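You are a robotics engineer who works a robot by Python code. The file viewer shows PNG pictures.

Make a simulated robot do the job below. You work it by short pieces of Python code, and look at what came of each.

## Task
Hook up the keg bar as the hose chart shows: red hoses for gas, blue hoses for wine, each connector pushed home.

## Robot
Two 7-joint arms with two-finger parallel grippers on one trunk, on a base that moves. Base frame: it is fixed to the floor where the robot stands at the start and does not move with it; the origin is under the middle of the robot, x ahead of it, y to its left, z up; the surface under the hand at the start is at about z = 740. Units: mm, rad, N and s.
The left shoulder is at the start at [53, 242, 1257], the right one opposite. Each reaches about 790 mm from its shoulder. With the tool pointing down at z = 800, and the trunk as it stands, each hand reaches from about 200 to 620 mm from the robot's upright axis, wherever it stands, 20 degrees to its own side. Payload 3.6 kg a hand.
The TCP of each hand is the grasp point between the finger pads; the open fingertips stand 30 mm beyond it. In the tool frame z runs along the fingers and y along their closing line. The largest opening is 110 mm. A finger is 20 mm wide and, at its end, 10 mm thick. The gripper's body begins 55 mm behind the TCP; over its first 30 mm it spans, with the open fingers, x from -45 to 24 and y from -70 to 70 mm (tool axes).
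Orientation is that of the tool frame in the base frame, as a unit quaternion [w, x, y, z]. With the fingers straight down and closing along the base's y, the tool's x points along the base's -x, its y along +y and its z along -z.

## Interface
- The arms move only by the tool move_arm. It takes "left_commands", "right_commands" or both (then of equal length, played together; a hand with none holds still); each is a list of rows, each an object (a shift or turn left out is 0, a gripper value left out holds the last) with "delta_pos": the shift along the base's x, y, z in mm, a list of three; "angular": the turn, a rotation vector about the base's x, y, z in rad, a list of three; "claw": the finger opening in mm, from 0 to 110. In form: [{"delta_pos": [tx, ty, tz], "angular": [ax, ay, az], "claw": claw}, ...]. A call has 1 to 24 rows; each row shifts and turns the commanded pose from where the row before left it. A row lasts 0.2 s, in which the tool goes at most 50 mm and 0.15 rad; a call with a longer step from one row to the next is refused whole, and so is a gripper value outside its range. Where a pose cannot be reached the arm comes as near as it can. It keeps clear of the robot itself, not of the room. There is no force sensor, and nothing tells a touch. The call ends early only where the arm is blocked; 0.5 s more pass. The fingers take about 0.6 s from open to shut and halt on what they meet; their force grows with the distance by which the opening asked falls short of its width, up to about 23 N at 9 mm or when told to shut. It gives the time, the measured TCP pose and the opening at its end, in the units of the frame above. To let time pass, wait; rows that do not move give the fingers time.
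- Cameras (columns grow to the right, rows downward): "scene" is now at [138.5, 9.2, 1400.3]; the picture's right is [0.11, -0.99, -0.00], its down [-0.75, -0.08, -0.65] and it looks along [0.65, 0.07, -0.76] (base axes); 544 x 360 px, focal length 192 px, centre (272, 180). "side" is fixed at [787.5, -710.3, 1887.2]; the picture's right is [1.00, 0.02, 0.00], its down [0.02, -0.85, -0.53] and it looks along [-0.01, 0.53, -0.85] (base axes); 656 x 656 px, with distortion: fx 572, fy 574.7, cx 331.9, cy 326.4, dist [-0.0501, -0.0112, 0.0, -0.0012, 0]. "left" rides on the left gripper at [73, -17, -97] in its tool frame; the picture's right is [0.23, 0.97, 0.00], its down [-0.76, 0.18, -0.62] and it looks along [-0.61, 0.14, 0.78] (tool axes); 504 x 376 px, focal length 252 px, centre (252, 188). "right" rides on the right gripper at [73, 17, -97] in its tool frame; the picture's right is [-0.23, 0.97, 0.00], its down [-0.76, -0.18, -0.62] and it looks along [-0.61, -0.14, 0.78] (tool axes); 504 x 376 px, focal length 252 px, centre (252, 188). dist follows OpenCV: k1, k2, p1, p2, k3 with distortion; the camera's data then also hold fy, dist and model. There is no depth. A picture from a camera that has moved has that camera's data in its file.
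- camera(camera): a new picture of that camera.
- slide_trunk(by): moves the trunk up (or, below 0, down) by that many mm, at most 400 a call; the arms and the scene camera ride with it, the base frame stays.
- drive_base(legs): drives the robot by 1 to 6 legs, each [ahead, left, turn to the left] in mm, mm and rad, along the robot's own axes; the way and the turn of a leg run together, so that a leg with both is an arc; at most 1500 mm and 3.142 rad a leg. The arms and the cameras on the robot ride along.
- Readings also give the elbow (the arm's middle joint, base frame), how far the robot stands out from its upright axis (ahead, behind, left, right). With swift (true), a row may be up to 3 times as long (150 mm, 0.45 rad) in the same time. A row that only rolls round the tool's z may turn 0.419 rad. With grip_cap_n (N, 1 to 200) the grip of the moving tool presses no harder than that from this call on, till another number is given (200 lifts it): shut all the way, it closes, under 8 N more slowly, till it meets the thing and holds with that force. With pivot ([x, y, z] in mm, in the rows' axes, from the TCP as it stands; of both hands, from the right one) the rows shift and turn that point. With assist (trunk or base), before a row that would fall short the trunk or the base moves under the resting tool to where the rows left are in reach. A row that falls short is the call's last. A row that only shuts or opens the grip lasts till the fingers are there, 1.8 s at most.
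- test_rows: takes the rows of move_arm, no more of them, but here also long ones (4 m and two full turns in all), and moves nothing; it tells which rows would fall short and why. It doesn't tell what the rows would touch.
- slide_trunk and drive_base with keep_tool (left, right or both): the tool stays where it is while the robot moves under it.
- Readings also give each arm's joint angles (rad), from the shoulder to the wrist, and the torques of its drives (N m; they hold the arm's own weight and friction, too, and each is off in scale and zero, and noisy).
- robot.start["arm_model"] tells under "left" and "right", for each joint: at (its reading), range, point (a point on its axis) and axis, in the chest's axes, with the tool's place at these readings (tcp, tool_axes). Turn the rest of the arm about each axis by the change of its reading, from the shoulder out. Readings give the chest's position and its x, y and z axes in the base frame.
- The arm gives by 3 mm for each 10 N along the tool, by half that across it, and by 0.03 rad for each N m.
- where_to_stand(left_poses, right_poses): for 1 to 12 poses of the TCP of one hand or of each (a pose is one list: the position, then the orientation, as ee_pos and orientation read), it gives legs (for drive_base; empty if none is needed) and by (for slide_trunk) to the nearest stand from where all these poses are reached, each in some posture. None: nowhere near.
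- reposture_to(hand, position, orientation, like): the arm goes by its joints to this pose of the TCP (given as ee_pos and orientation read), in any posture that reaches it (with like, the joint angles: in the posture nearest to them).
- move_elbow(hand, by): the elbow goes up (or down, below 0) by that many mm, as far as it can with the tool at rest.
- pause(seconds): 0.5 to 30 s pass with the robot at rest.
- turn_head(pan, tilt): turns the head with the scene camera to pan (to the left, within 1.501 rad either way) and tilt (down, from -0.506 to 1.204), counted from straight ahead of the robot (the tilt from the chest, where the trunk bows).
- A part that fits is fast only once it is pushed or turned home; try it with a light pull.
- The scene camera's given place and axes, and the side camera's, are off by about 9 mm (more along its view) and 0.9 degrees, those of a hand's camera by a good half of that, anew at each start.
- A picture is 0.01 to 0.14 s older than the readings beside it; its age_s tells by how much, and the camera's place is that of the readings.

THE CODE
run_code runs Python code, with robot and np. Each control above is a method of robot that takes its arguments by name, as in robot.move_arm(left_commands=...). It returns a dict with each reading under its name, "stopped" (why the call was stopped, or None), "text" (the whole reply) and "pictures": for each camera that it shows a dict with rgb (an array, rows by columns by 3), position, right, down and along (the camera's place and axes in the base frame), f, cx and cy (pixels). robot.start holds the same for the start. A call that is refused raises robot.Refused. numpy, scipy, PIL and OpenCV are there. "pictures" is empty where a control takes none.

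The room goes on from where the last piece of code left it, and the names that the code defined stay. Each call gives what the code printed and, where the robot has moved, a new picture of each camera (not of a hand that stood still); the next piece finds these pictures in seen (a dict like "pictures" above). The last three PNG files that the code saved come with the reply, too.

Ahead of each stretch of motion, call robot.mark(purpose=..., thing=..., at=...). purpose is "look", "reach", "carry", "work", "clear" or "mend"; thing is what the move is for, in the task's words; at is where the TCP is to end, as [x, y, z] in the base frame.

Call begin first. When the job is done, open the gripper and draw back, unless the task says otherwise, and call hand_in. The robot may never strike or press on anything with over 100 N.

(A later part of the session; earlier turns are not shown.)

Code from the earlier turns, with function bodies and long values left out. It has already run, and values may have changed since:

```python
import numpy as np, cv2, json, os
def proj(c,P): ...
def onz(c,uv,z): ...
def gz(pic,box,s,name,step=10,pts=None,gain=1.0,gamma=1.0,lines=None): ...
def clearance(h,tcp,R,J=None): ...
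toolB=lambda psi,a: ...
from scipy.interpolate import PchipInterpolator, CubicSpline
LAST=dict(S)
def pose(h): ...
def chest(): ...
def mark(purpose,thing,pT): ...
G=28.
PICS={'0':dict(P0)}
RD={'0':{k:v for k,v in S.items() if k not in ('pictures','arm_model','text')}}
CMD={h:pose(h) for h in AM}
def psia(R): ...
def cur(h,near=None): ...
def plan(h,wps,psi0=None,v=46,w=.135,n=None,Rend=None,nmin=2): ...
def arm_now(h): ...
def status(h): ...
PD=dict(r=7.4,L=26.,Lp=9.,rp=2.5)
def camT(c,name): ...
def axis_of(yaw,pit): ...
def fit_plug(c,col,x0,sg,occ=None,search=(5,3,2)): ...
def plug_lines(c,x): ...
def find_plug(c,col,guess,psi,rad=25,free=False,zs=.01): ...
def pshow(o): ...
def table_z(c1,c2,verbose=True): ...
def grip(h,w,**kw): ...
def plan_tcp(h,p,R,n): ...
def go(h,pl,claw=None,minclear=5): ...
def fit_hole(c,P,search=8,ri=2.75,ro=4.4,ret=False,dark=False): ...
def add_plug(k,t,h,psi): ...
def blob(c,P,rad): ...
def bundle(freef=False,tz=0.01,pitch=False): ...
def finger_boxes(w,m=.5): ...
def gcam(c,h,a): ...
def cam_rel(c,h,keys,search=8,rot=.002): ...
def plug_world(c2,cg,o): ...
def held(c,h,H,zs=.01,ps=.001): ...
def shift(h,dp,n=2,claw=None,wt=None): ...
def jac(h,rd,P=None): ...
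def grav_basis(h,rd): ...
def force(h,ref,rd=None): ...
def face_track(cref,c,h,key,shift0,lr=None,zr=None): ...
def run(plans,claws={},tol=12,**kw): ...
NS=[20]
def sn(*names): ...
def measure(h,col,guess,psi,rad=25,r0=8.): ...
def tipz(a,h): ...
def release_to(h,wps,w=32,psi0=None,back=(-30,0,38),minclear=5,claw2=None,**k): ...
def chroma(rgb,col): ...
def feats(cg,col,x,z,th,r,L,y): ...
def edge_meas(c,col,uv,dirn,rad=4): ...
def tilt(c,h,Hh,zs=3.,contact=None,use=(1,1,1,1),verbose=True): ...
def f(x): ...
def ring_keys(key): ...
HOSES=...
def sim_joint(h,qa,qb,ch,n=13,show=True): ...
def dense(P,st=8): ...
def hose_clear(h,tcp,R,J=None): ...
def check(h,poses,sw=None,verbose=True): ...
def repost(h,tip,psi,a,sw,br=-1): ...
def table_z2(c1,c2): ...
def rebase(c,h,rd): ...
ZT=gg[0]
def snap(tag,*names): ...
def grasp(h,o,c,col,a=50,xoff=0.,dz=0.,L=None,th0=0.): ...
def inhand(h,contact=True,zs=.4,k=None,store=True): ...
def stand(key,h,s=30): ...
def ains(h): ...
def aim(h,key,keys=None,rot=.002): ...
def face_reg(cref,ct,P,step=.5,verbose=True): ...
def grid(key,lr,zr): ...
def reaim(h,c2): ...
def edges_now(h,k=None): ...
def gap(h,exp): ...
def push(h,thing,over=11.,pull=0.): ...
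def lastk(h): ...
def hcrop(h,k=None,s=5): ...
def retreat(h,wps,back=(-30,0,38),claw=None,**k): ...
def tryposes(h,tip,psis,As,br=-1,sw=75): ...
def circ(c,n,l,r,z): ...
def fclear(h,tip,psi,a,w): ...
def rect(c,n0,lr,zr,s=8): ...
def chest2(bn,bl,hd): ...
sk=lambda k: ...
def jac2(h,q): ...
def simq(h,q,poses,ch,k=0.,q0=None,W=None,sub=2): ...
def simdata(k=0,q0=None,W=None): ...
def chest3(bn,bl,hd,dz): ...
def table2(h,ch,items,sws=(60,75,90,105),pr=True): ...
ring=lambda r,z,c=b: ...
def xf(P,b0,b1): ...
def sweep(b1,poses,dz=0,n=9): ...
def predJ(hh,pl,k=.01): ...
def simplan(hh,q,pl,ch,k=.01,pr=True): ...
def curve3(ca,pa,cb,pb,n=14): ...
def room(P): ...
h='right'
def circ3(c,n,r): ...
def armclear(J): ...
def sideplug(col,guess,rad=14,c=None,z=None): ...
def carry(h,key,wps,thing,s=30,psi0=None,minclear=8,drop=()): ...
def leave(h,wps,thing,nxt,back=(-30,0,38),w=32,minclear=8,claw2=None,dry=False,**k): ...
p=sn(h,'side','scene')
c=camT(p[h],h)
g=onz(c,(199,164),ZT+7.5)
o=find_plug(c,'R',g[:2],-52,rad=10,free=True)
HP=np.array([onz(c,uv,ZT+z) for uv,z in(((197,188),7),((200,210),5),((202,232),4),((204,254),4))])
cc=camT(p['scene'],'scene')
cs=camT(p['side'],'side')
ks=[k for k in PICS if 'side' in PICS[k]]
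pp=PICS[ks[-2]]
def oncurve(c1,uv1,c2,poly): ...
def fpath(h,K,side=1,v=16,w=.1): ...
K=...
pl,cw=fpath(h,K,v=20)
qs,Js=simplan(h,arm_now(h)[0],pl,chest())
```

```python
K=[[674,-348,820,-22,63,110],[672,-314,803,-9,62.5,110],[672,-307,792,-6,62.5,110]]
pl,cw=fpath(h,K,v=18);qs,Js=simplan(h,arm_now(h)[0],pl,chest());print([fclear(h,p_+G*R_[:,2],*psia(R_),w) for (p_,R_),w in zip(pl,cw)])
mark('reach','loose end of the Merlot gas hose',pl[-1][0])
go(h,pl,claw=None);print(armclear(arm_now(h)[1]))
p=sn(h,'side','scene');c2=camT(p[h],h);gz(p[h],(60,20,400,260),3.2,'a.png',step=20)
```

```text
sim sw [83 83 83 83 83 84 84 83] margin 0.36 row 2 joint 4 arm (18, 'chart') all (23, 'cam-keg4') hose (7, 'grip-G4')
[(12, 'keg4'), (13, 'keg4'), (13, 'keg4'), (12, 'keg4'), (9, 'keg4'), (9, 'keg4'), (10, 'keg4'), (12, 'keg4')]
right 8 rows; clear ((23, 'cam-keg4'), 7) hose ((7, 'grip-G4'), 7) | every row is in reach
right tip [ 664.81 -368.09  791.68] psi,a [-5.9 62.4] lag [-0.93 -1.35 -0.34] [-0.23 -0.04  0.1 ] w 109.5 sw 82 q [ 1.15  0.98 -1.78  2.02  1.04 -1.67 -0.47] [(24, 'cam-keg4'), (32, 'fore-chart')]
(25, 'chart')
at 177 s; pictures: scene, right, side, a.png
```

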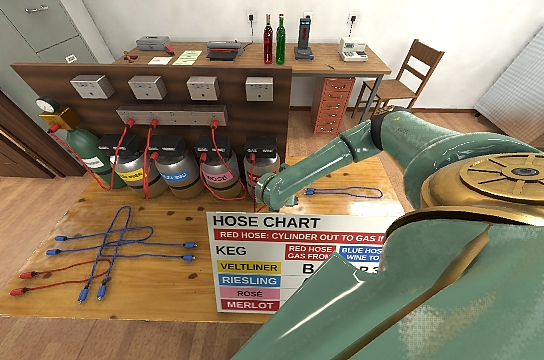

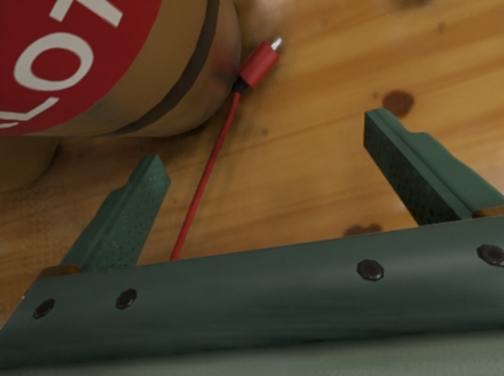

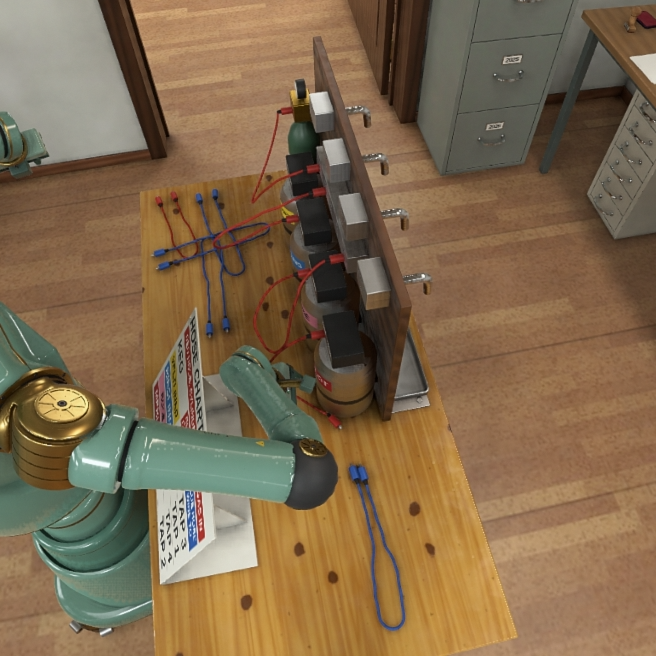

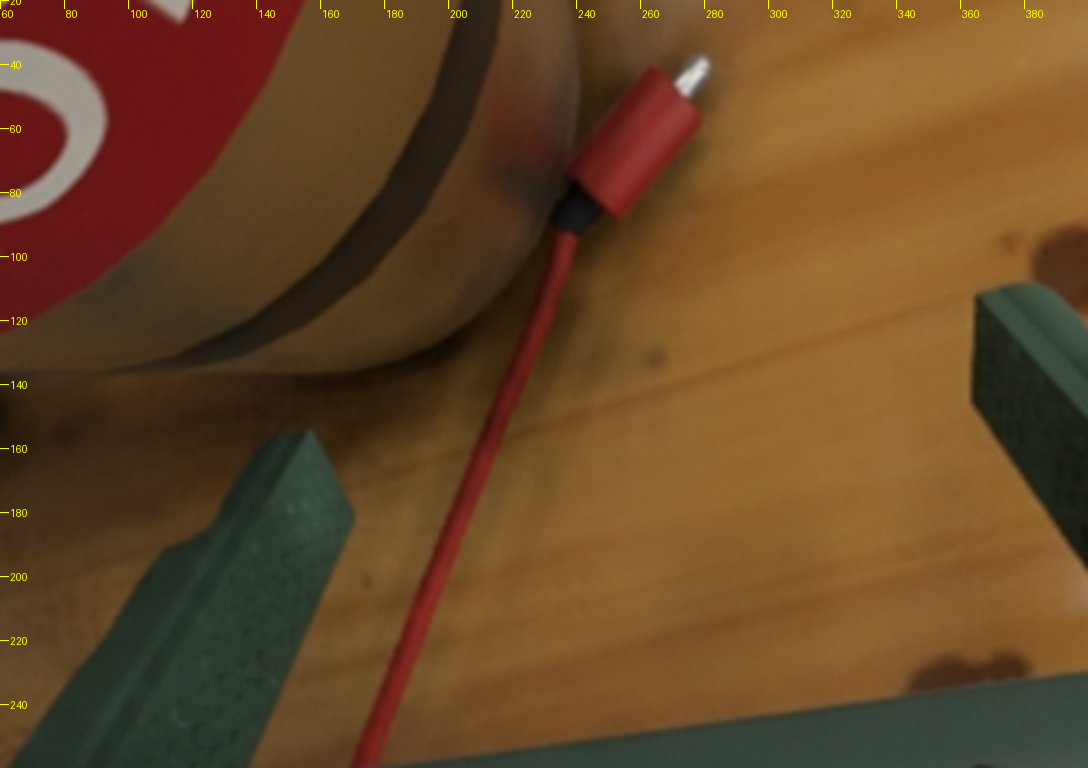

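```python
poly=[(237.5,93),(231,117),(215,150),(196,200),(174,258)]
Hp=[oncurve(c,uv,c2,poly) for uv in((197,188),(200,210),(202,232),(204,254))];print(Hp)
P,psi,a=cur(h);R=CMD[h][1];rear=P+R@[-10,-55,2] if (R@[0,-55,0])[1]>0 else P+R@[-10,55,2];print('rear inner corner',rear)
Q=np.array([x[0] for x in Hp]);dq=(Q[-1]-Q[1])[:2];dq/=np.linalg.norm(dq);off=np.cross(rear[:2]-Q[-1,:2],dq);print('offset',off)
assert off>4
K=[[672,-307,772,-6,62.5,110],[671,-309,752,-7,62,110],[660,-345,751,-18,61,100],[660,-372,751,-32,59,72]]
pl,cw=fpath(h,K,v=18);qs,Js=simplan(h,arm_now(h)[0],pl,chest())
go(h,pl,claw=cw);print(armclear(arm_now(h)[1]),force(h,RD[str(NS[0])]).round(1))
p=sn(h,'side','scene');c3=camT(p[h],h);gz(p[h],(60,0,400,260),3.2,'a.png',step=20)
```

```text
[(array([ 704.5, -361.3,  751.2]), np.float64(0.1)), (array([ 686.8, -351.1,  762.7]), np.float64(0.28)), (array([ 671.9, -336. ,  761.7]), np.float64(0.15)), (array([ 656.7, -325.8,  771.2]), np.float64(0.44))]
rear inner corner [ 663.57 -311.14  785.61]
offset 15.64391425309446
sim sw [81 81 81 82 83 84 85 87] margin 0.55 row 0 joint 4 arm (24, 'chart') all (21, 'cam-keg4') hose (14, 'grip-G4')
right 8 rows; clear ((21, 'cam-keg4'), 0) hose ((17, 'grip-G4'), 2) | every row is in reach
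right tip [ 638.8  -406.74  750.  ] psi,a [-31.9  59. ] lag [ 0.54  0.06 -1.  ] [-0.12  0.07  0.14] w 72.4 sw 85 q [ 1.    0.88 -1.74  1.91  1.18 -1.91  0.07] [(33, 'fore-chart'), (35, 'grip-table')]
(27, 'chart') [-0.3 -0.2  0. ]
at 179 s; pictures: scene, right, side, a.png
```

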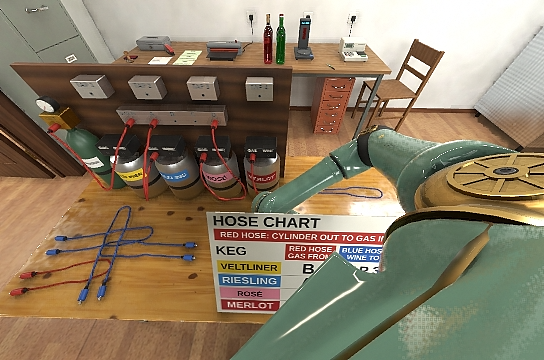

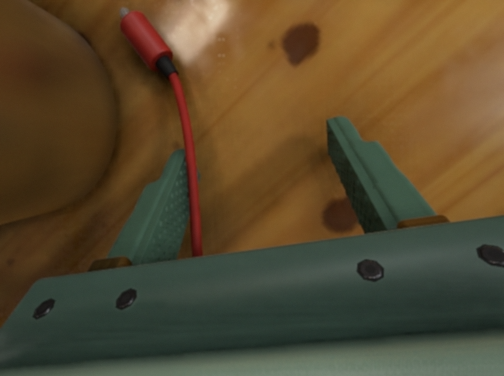

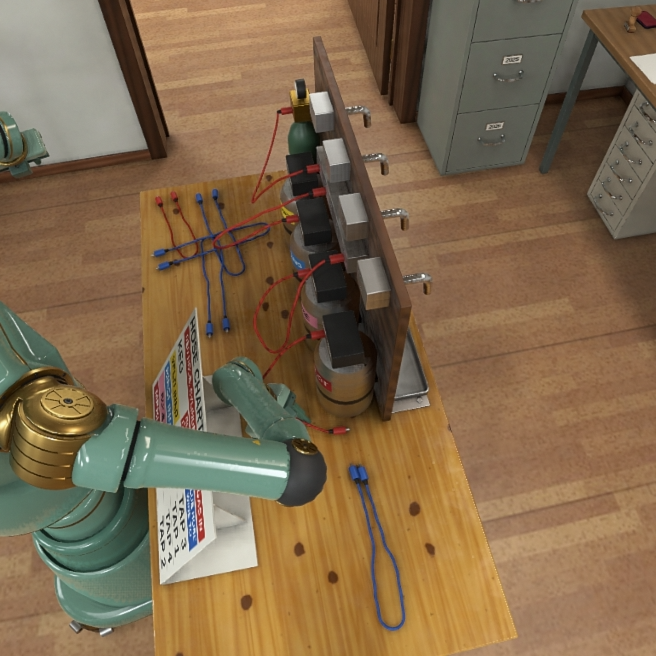

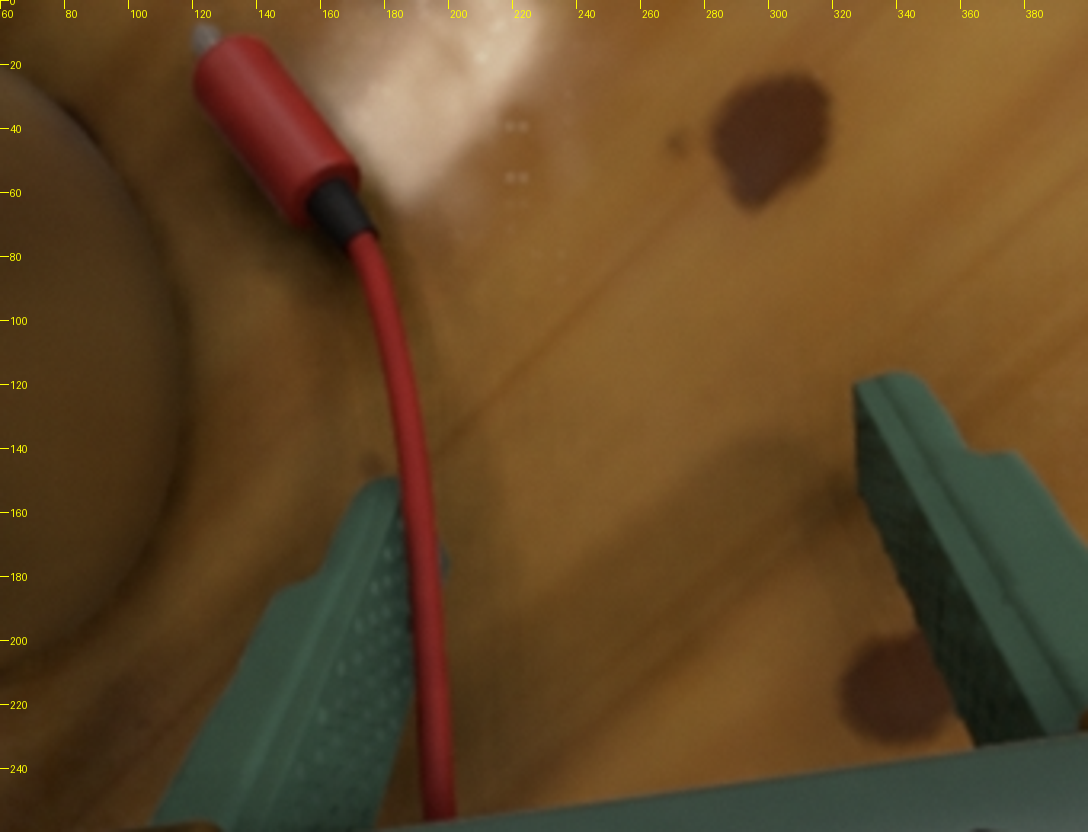

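```python
print(onz(c3,(146,40),ZT+8))
K=[[660,-400,751,-28,59,62],[664,-424,750.5,-25,58,50]]
pl,cw=fpath(h,K,v=16);qs,Js=simplan(h,arm_now(h)[0],pl,chest())
go(h,pl,claw=cw);print(armclear(arm_now(h)[1]),force(h,RD[str(NS[0])]).round(1))
p=sn(h,'side','scene');c3=camT(p[h],h);gz(p[h],(60,0,400,260),3.2,'a.png',step=20)
```

```text
[ 724.57 -402.76  749.7 ]
sim sw [84 83 81 80 78] margin 0.53 row 4 joint 4 arm (27, 'chart') all (32, 'fore-chart') hose (44, 'grip-G4')
right 5 rows; clear ((32, 'fore-chart'), 1) hose ((53, 'grip-G4'), 2) | every row is in reach
right tip [ 650.15 -452.06  749.7 ] psi,a [-25.1  58.2] lag [-1.05 -0.84 -0.75] [-0.    0.25 -0.14] w 49.9 sw 77 q [ 0.96  1.03 -1.78  1.99  0.99 -1.78 -0.07] [(33, 'fore-chart'), (34, 'grip-table')]
(30, 'chart') [ 0.7  0.3 -1.5]
at 180 s; pictures: scene, right, side, a.png
```

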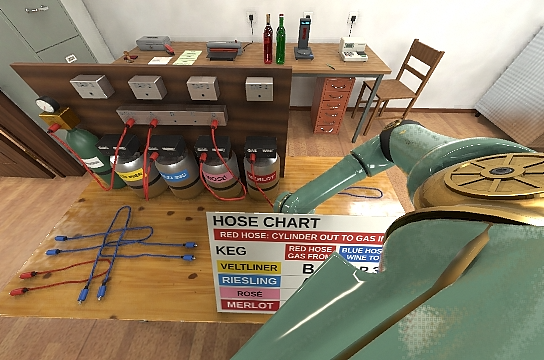

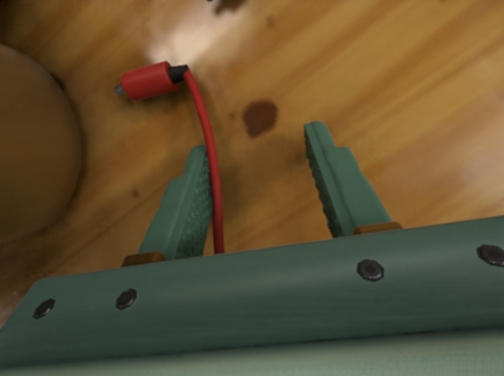

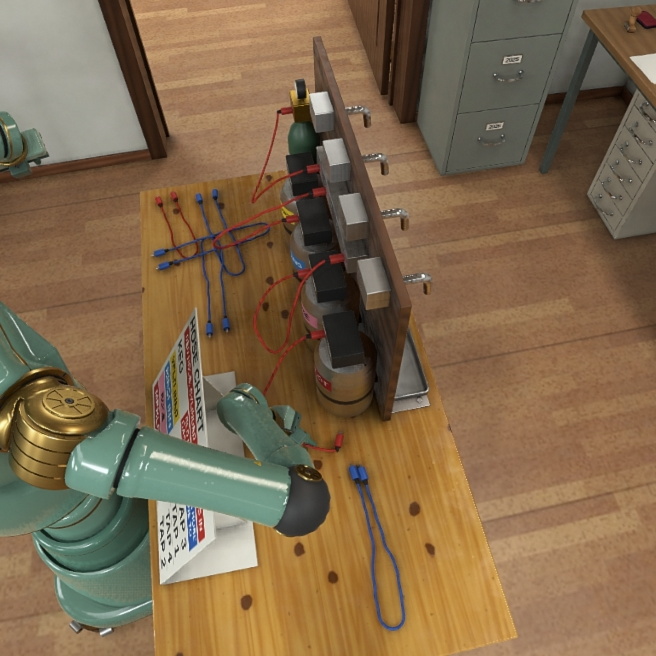

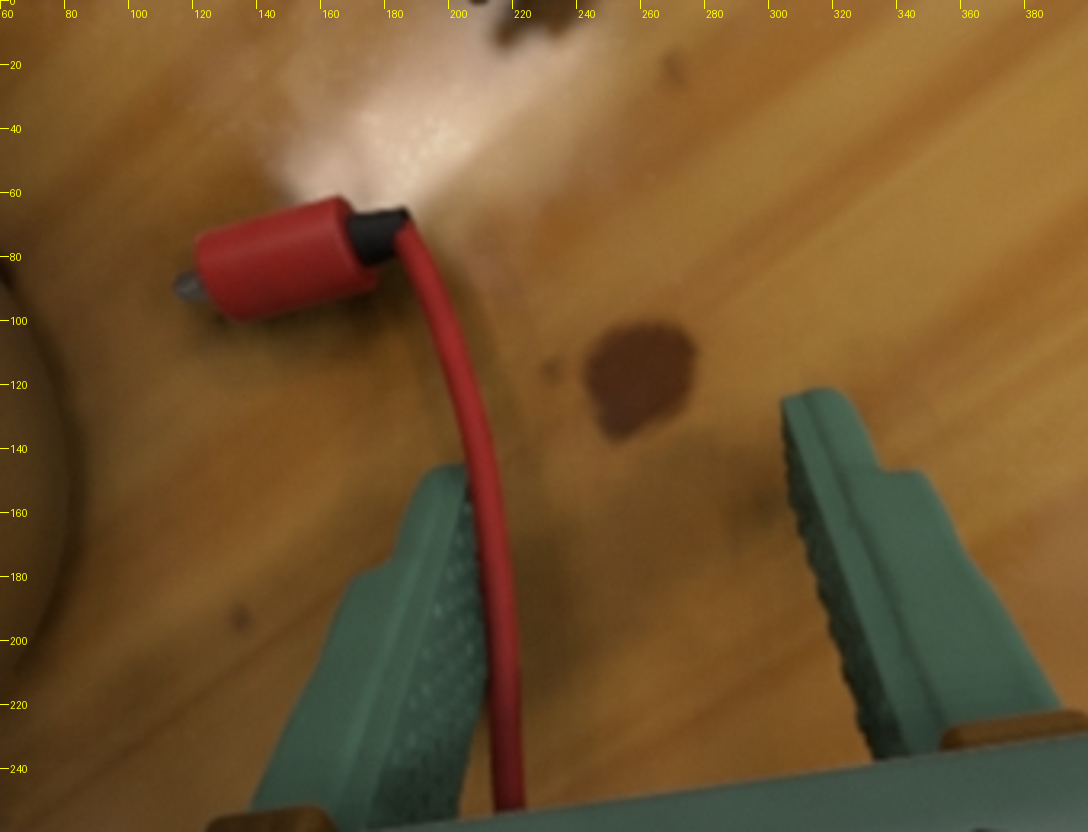

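```python
PD.update(r=7.5,L=26.);g=onz(c3,(148,81),ZT+7.5);o=find_plug(c3,'R',g[:2],78,rad=10,free=True);print(pshow(o));x=o['x']
P,psi,a=cur(h,0);ps=np.degrees(x[3])
pl=plan(h,[(P+[4,6,22],psi+3,59),((678,-440,800),15,59),((x[0],x[1]-1,792),ps,57)],v=30)
cw=[50]*3+list(np.linspace(48,32,len(pl)-3));qs,Js=simplan(h,arm_now(h)[0],pl,chest())
mark('reach','loose end of the Merlot gas hose',pl[-1][0]);go(h,pl,claw=cw,minclear=10);print(armclear(arm_now(h)[1]))
p=sn(h,'side','scene');c=camT(p[h],h);gz(p[h],(100,20,400,260),3.4,'a.png',step=20)
```

```text
P [ 717.43 -425.8   749.2 ] psi 65.6 pit -0.0 r 7.45 L 25.04 n [13, 13, 11, 2] rms 0.21
sim sw [78 77 76 74 71 69 66 64 62 61 60 59 58 57] margin 0.34 row 5 joint 4 arm (17, 'chart') all (24, 'fore-chart') hose (67, 'grip-G4')
right 14 rows; clear ((24, 'fore-chart'), 2) hose ((74, 'grip-G4'), 2) | every row is in reach
right tip [ 716.46 -427.07  792.38] psi,a [65.5 57.2] lag [-0.87 -0.25  0.42] [-0.03  0.3  -0.07] w 32.4 sw 56 q [ 1.34  1.42 -2.09  1.86  0.79 -0.27 -2.44] [(41, 'cam-keg4'), (68, 'grip-keg4')]
(115, 'chart')
at 184 s; pictures: scene, right, side, a.png
```

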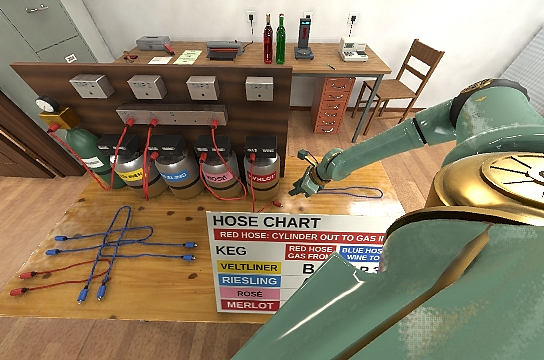

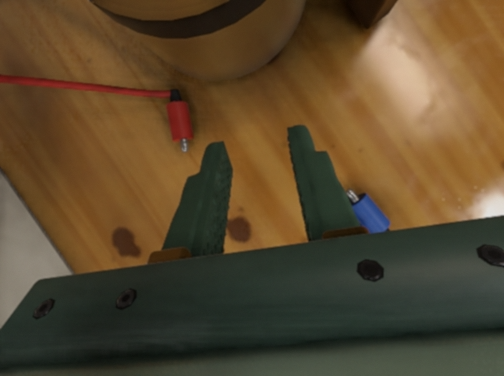

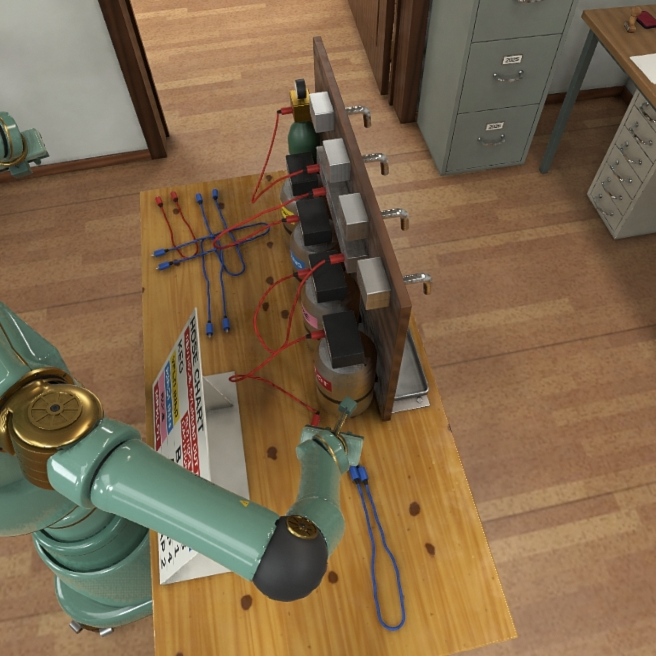

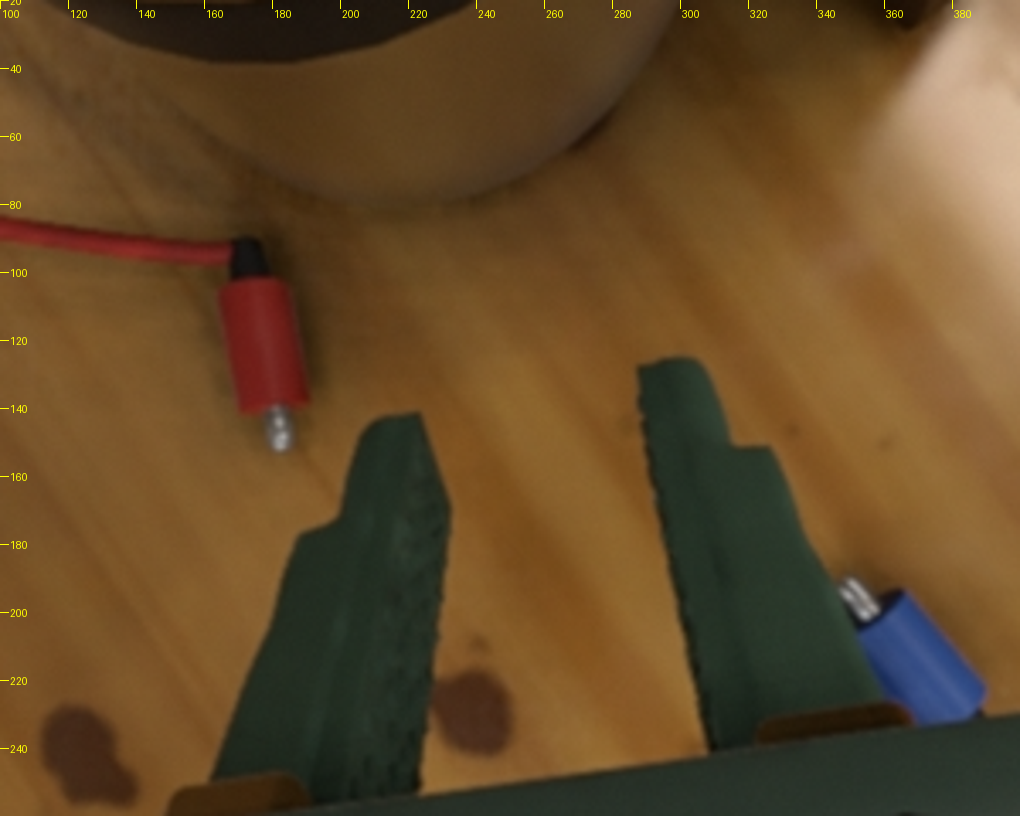

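```python
PD.update(r=7.5,L=26.);g=onz(c,(178,121),ZT+7.5);o=find_plug(c,'R',g[:2],-115,rad=10,free=True);print(pshow(o))
x2=o['x'].copy();x2[5]=7.5;x2[6]=25.7;o2=fit_plug(c,'R',x2,[3,3,4,.3,.2,.05,.1],search=(2,2));print(pshow(o2),o2['sd'])
cc=camT(p['scene'],'scene');cs=camT(p['side'],'side')
gz(p['scene'],(235,140,315,220),9,'a.png',step=10);gz(p['side'],(220,320,360,450),6,'b.png',step=10)
print('hitch',onz(c,(171,93),ZT+9))
for uv in((130,91),(80,85),(10,78)): print([onz(c,uv,ZT+z).round() for z in(10,25,40)])
```

```text
P [ 677.56 -370.35  749.2 ] psi -115.3 pit 0.0 r 7.46 L 25.85 n [13, 13, 4, 11] rms 0.24
P [ 677.14 -369.77  747.6 ] psi -112.6 pit 7.0 r 7.52 L 25.67 n [13, 13, 4, 11] rms 0.17 [0.29 0.47 1.12 0.02 0.05 0.05 0.1 ]
hitch [ 686.23 -351.51  750.7 ]
[array([ 662., -332.,  752.]), array([ 667., -341.,  767.]), array([ 673., -350.,  782.])]
[array([ 632., -304.,  752.]), array([ 640., -315.,  767.]), array([ 648., -327.,  782.])]
[array([ 588., -263.,  752.]), array([ 599., -278.,  767.]), array([ 611., -293.,  782.])]
at 184 s; pictures: a.png, b.png
```

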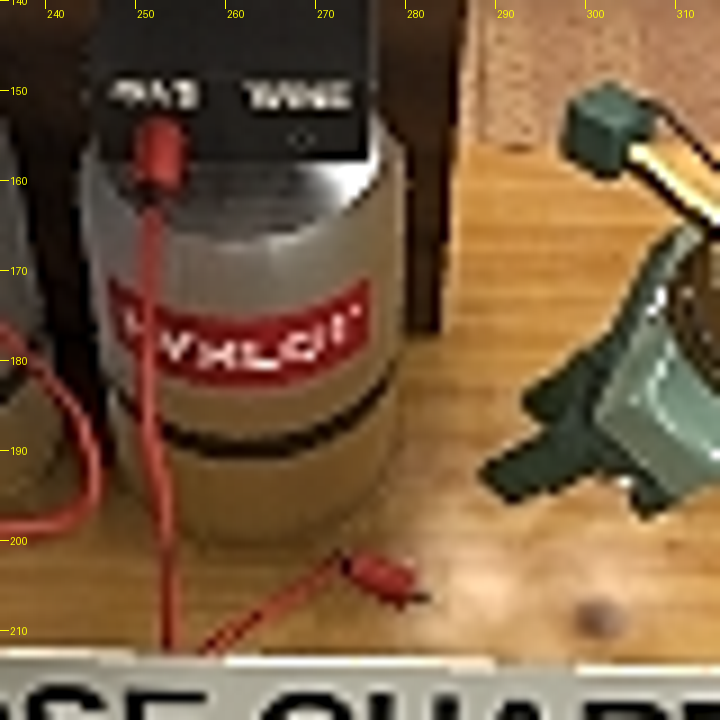

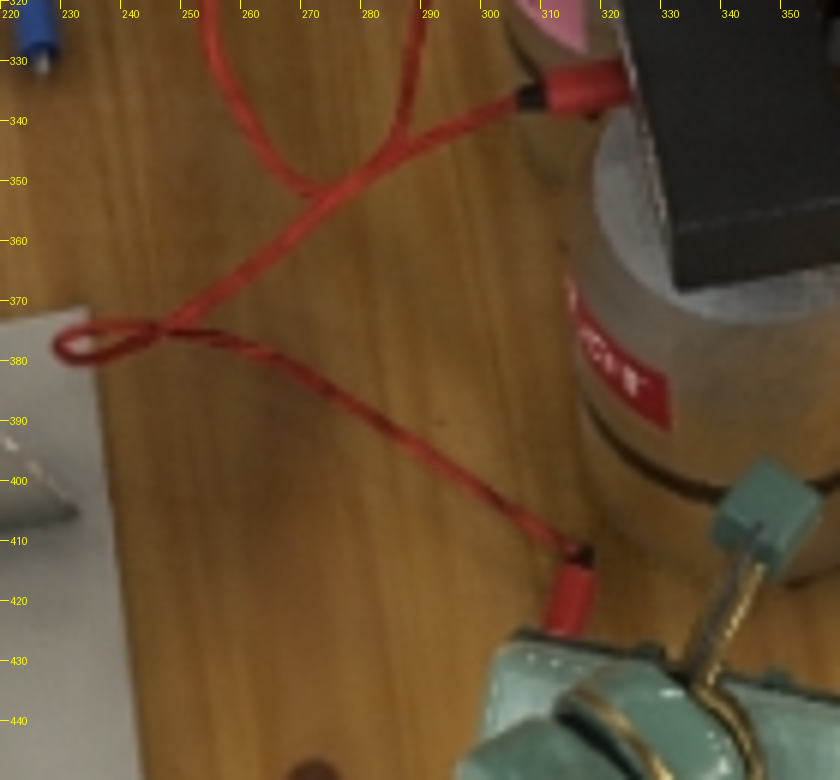

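```python
mark('mend','loose end of the Merlot gas hose',np.array([650,-410,775.]))
K=[[682,-385,806,25,61,60],[672,-345,806,0,62.5,88],[673,-322,792,-6,62.5,92],[673,-319,772,-6,62.5,92],[672,-320,751,-7,62,92],[662,-345,750.5,-14,61,80],[654,-372,750.5,-22,60,64]]
pl,cw=fpath(h,K,v=24,w=.13);qs,Js=simplan(h,arm_now(h)[0],pl,chest())
fc=[fclear(h,p_+G*R_[:,2],*psia(R_),w) for (p_,R_),w in zip(pl,cw)];print(min(fc),[(p_+G*R_[:,2]).round().tolist() for p_,R_ in pl[-10:]])
assert min(fc)[0]>=7 and min(armclear(J) for J in Js)[0]>12
go(h,pl,claw=cw,minclear=10);print(armclear(arm_now(h)[1]))
p=sn(h,'side','scene');c3=camT(p[h],h);gz(p[h],(60,0,400,260),3.2,'a.png',step=20)
```

```text
sim sw [58 60 62 64 67 69 72 75 79 82 84 84 84 86 87] margin 0.39 row 7 joint 4 arm (23, 'chart') all (23, 'cam-keg4') hose (11, 'grip-G4')
(9, 'keg4') [[696.0, -416.0, 806.0], [690.0, -413.0, 806.0], [682.0, -408.0, 806.0], [675.0, -400.0, 806.0], [670.0, -384.0, 802.0], [668.0, -371.0, 786.0], [667.0, -370.0, 761.0], [661.0, -375.0, 751.0], [648.0, -392.0, 750.0], [640.0, -406.0, 750.0]]
right 15 rows; clear ((23, 'cam-keg4'), 11) hose ((11, 'grip-G4'), 10) | every row is in reach
right tip [ 638.99 -407.59  750.8 ] psi,a [-21.9  59.8] lag [-1.31 -1.43  0.25] [ 0.27 -0.34  0.14] w 64.4 sw 81 q [ 1.02  0.93 -1.8   1.97  1.04 -1.8  -0.08] [(28, 'fore-chart'), (29, 'wrist-chart')]
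(22, 'chart')
at 188 s; pictures: scene, right, side, a.png
```

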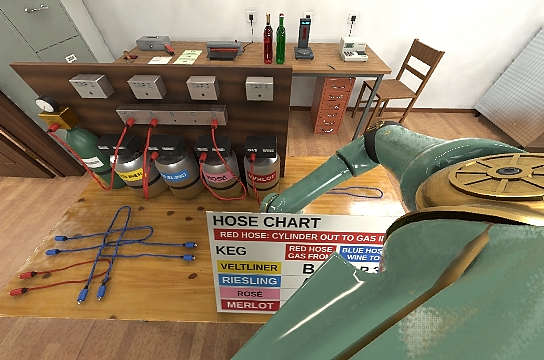

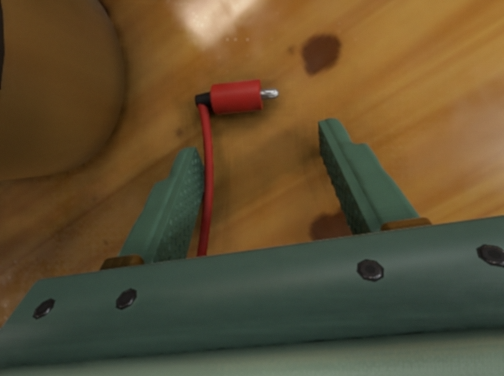

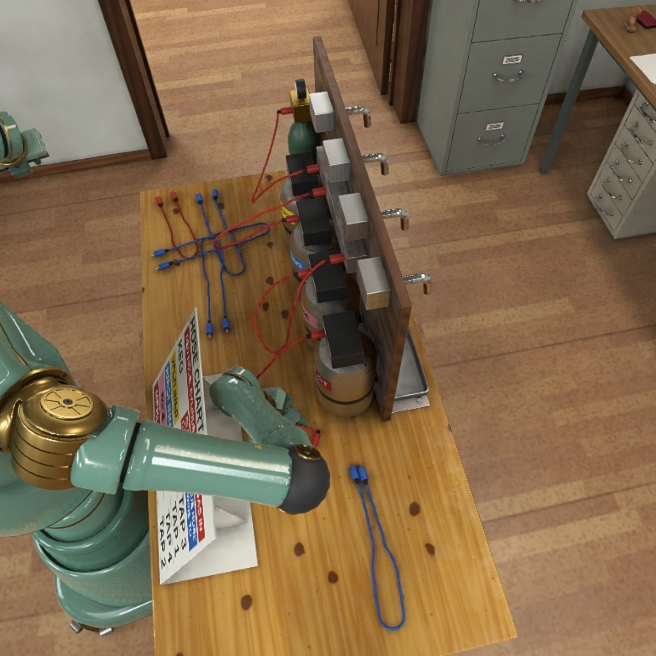

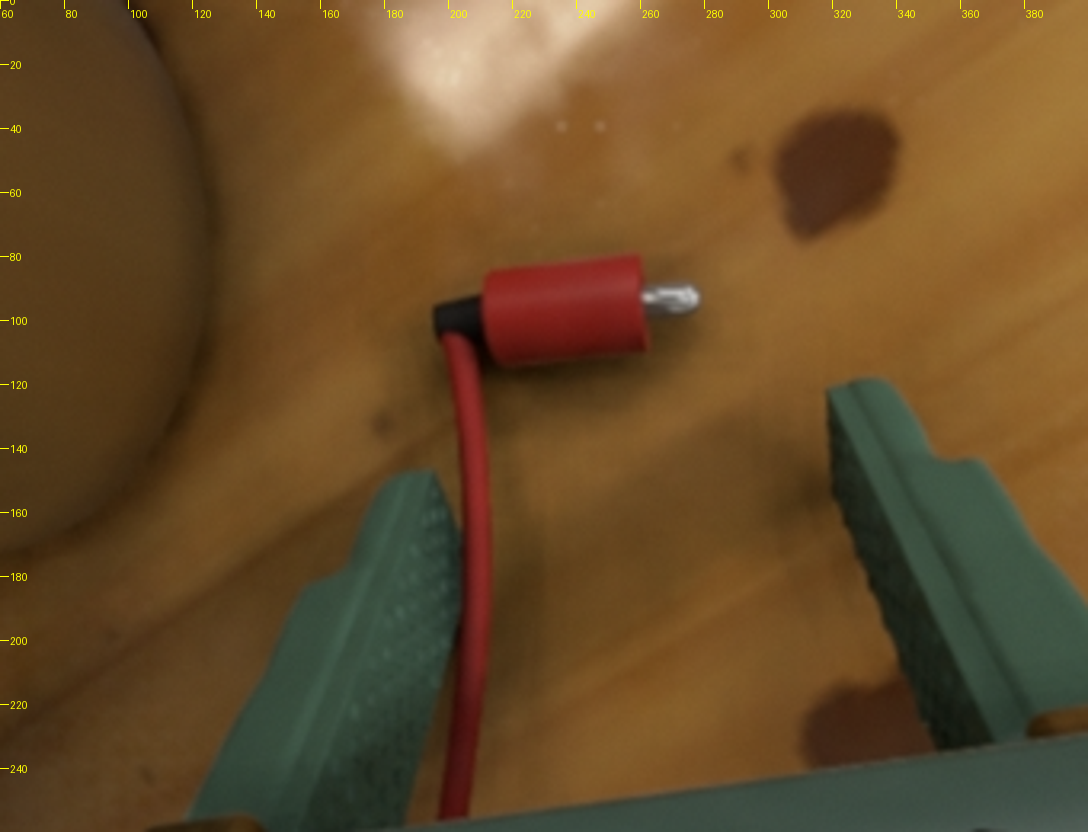

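```python
PD.update(r=7.5,L=26.);g=onz(c3,(236,97),ZT+7.5);o=find_plug(c3,'R',g[:2],-115,rad=10,free=True);print(pshow(o),'hitch',onz(c3,(200,101),ZT+9))
K=[[658,-388,750.5,-22,60,9]]
pl,cw=fpath(h,K,v=6);print(len(pl),cw,(pl[-1][0]+G*pl[-1][1][:,2]).round())
simplan(h,arm_now(h)[0],pl,chest())
go(h,pl,claw=cw,minclear=10);grip(h,0,grip_cap_n=8);w=LAST[h+'_gripper_width'];print('w',w)
if 3<w<9:
    P,psi,a=cur(h,0);pl=plan(h,[(P+[6,-4,22],-20,60),(np.array([668,-412,797.]),-15,60)],v=22)
    simplan(h,arm_now(h)[0],pl,chest());go(h,pl,minclear=10);print(armclear(arm_now(h)[1]))
p=sn(h,'side','scene');c3=camT(p[h],h);gz(p[h],(160,20,360,260),4,'a.png',step=20);gz(p['scene'],(235,150,315,220),9,'b.png',step=10)
```

```text
P [ 669.86 -413.39  749.2 ] psi -118.7 pit 0.0 r 7.52 L 25.61 n [13, 13, 4, 11] rms 0.37 hitch [ 679.38 -395.48  750.7 ]
4 [50.550000000000004, 36.7, 22.85, 9.0] [ 654. -397.  750.]
sim sw [82 82 82 83] margin 0.56 row 0 joint 4 arm (26, 'chart') all (32, 'fore-chart') hose (28, 'grip-G4')
right 4 rows; clear ((32, 'fore-chart'), 0) hose ((29, 'grip-G4'), 2) | every row is in reach
right tip [ 654.16 -396.41  750.59] psi,a [-21.9  60.2] lag [-0.22  0.29  0.15] [0.2  0.18 0.08] w 8.3 sw 82 q [ 1.04  0.91 -1.78  1.92  1.06 -1.77 -0.14] [(36, 'grip-table'), (40, 'fore-chart')]
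w 4.6
sim sw [82 82 81 80] margin 0.43 row 3 joint 4 arm (23, 'chart') all (30, 'fore-chart') hose (26, 'grip-G4')
right 4 rows; clear ((30, 'fore-chart'), 3) hose ((33, 'grip-G4'), 2) | every row is in reach
right tip [ 669.07 -411.01  796.49] psi,a [-14.9  59.8] lag [ 1.02  1.06 -0.55] [-0.23 -0.11  0.12] w 4.6 sw 80 q [ 1.11  1.06 -1.77  2.08  1.06 -1.77 -0.29] [(30, 'fore-chart'), (31, 'wrist-chart')]
(23, 'chart')
at 191 s; pictures: scene, right, side, a.png, b.png
```

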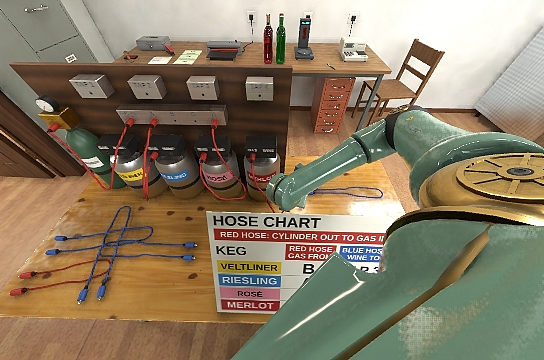

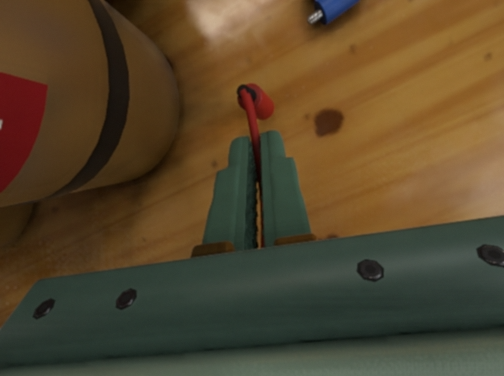

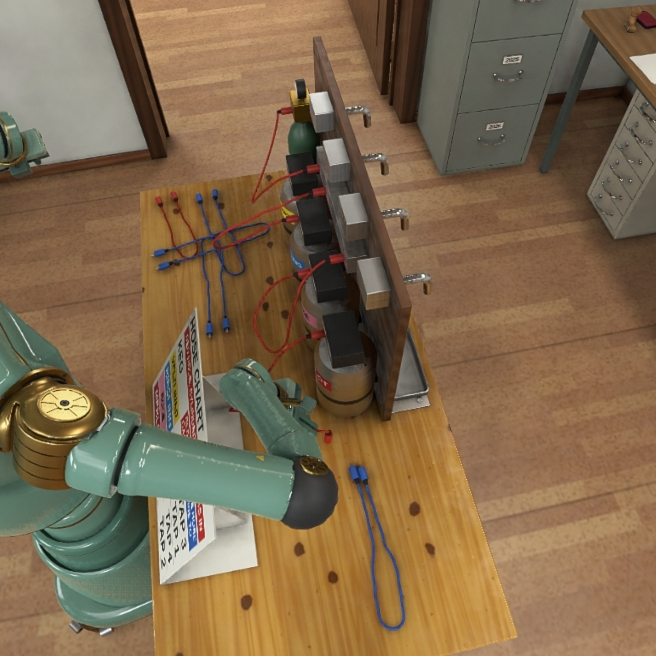

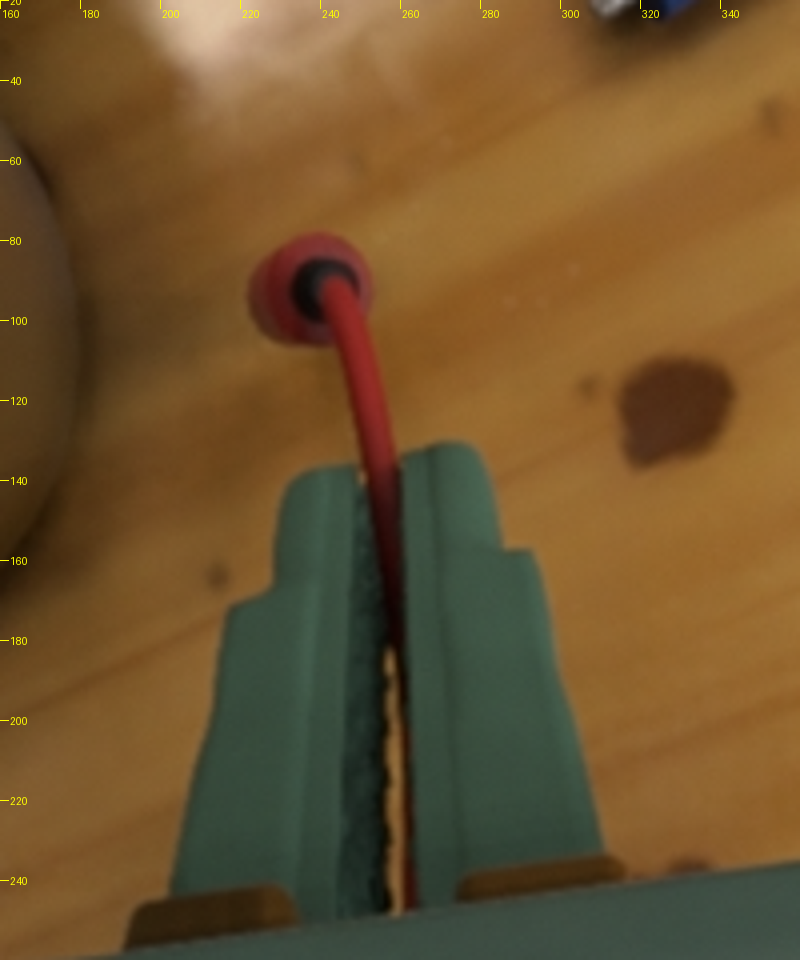

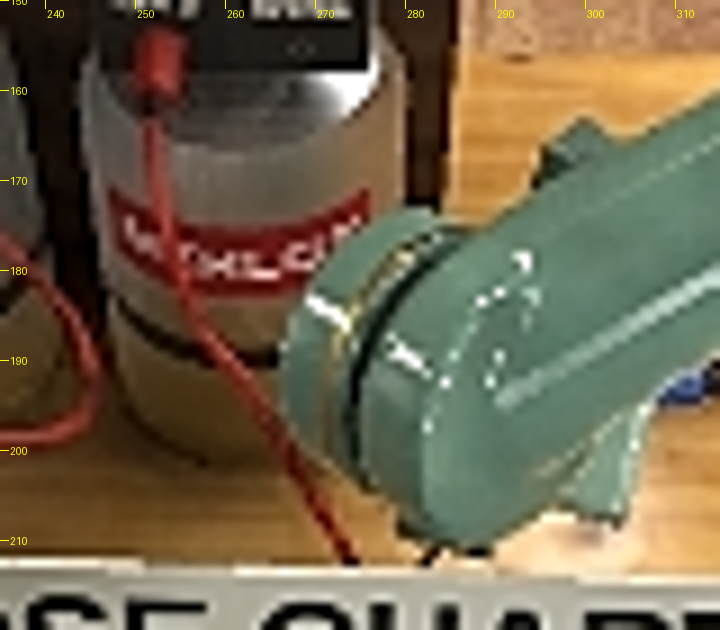

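```python
cs=camT(p['side'],'side');gz(p['side'],(305,415,350,460),16,'a.png',step=5)
for z in (795,805,815): P_=onz(c3,(241,92),z);print(z,P_.round(1),proj(cs,P_).round(1),proj(cs,P_-[0,0,35]).round(1))
print(c3['position'])
```

```text
795 [ 701.8 -416.2  795. ] [[330.1 430.7]] [[330.3 437.2]]
805 [ 699.1 -416.7  805. ] [[328.8 429.2]] [[329.  435.8]]
815 [ 696.5 -417.2  815. ] [[327.5 427.7]] [[327.7 434.4]]
[ 664.8  -422.87  934.81]
at 191 s; pictures: a.png
```

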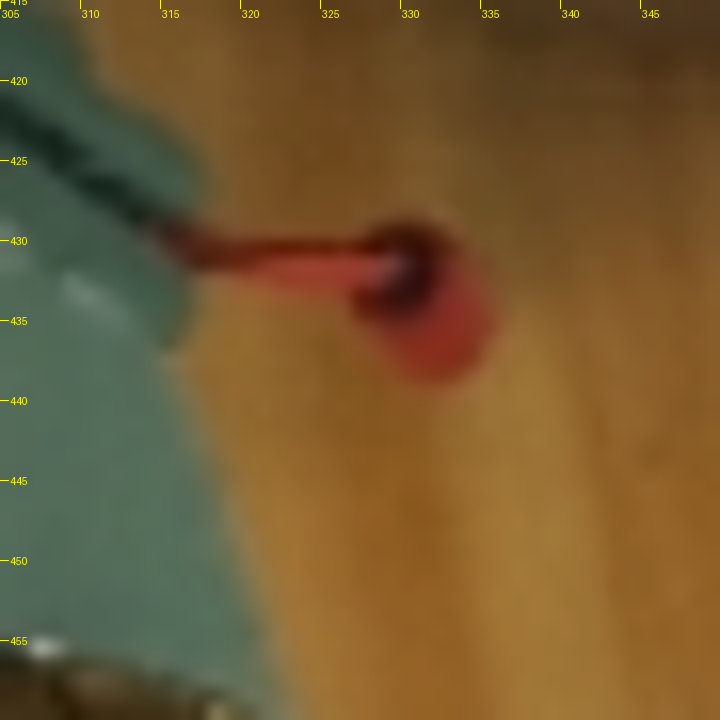

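```python
pl=plan(h,[((666,-411,788),-15,60),((650,-405,778),-15,60),((643,-402.5,751),-15,59)],v=9)
simplan(h,arm_now(h)[0],pl,chest());go(h,pl,minclear=10);print(armclear(arm_now(h)[1]))
p=sn(h);c3=camT(p[h],h);gz(p[h],(160,0,360,240),4,'a.png',step=20)
```

```text
sim sw [80 80 81 81 82 82 83 83 83] margin 0.44 row 0 joint 4 arm (14, 'chart') all (21, 'fore-chart') hose (29, 'grip-G4')
right 9 rows; clear ((21, 'fore-chart'), 4) hose ((29, 'grip-G4'), 6) | every row is in reach
right tip [ 642.49 -402.13  751.35] psi,a [-15.1  58.8] lag [-0.6   0.41  0.3 ] [-0.06 -0.21 -0.07] w 4.6 sw 80 q [ 1.03  0.94 -1.83  1.98  0.96 -1.76 -0.18] [(25, 'fore-chart'), (27, 'wrist-chart')]
(19, 'chart')
at 195 s; pictures: scene, right, side, a.png
```

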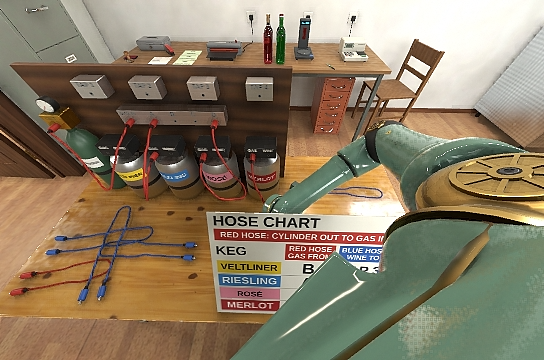

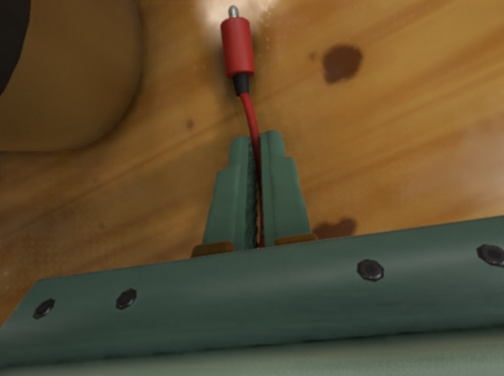

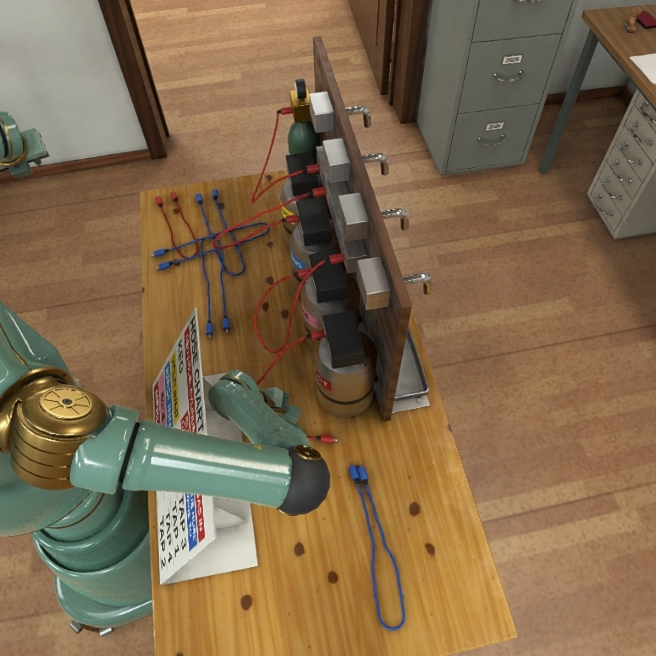

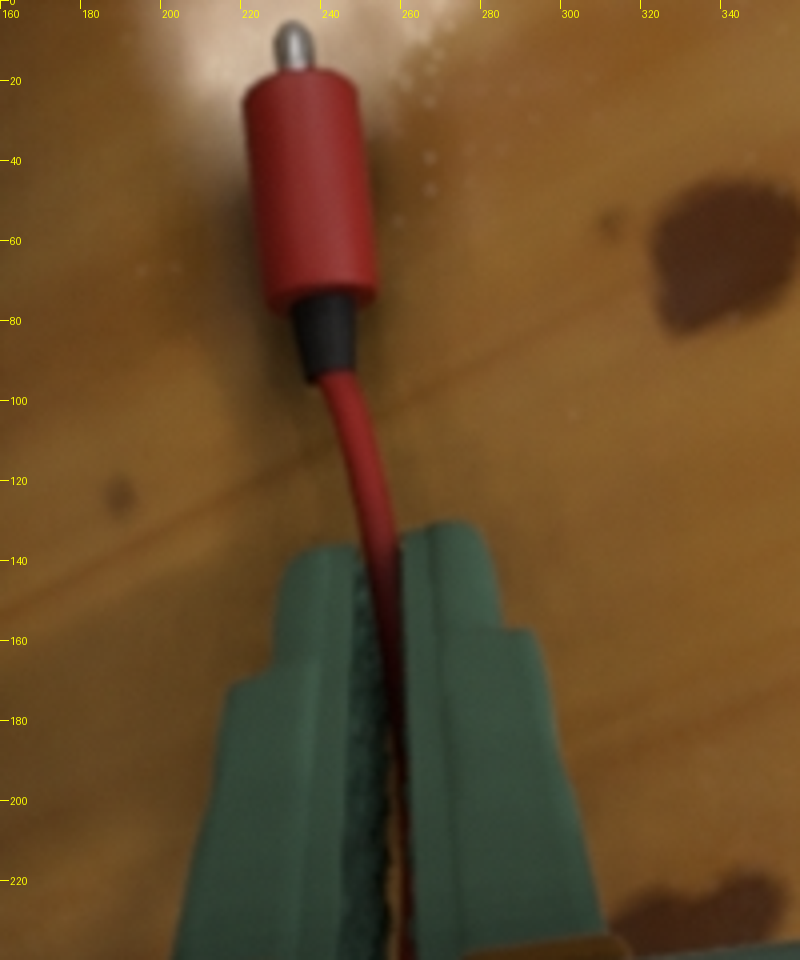

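```python
PD.update(r=7.5,L=26.);g=onz(c3,(238,46),ZT+7.5);o=find_plug(c3,'R',g[:2],-20,rad=10,free=True);print(pshow(o))
pc,Rc=pose(h);lag=pc-CMD[h][0];x=o['x'];Pc=x[:3]-lag*.5
lf=lambda ps:np.array([-np.sin(np.radians(ps)),np.cos(np.radians(ps)),0])
P,psi,a=cur(h,0);F0=P+7.3*lf(psi);F1=Pc+14.5*lf(-8)-1*axis_of(np.radians(-8),0);F1[2]=tipz(57,h)+.3;print(F0,F1)
K=[[*(F0+[2,0,-.5]),-8,58,24],[*(F0*.5+F1*.5+[0,0,-.5]),-4,57,29],[*F1,-8,57,29]]
pl,cw=fpath(h,K,v=10,w=.06);simplan(h,arm_now(h)[0],pl,chest());print(np.round(cw))
mark('reach','loose end of the Merlot gas hose',pl[-1][0])
cl,ok=check(h,pl);assert ok and cl>10
run({h:pl},{h:cw},grip_cap_n=200);status(h)
p=sn(h);c3=camT(p[h],h);gz(p[h],(160,20,360,240),4,'a.png',step=20)
```

```text
P [ 695.01 -415.31  749.2 ] psi -19.8 pit -0.0 r 7.63 L 24.92 n [13, 13, 11, 2] rms 0.31
[ 644.89 -395.45  751.  ] [ 696.34 -401.02  749.26]
sim sw [79 78 77 76 74 74 73 74 74] margin 0.50 row 2 joint 4 arm (17, 'chart') all (23, 'fore-chart') hose (44, 'grip-G4')
[14. 21. 25. 27. 29. 29. 29. 29. 29.]
right 9 rows; clear ((23, 'fore-chart'), 1) hose ((48, 'grip-G4'), 2) | every row is in reach
right tip [ 692.5  -421.11  750.9 ] psi,a [-7.8 57.1] lag [-1.1  -0.86  1.65] [0.05 0.08 0.22] w 29.0 sw 72 q [ 1.06  1.03 -1.86  1.92  0.79 -1.52 -0.43] [(30, 'grip-keg4'), (55, 'fore-chart')]
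at 198 s; pictures: scene, right, side, a.png
```

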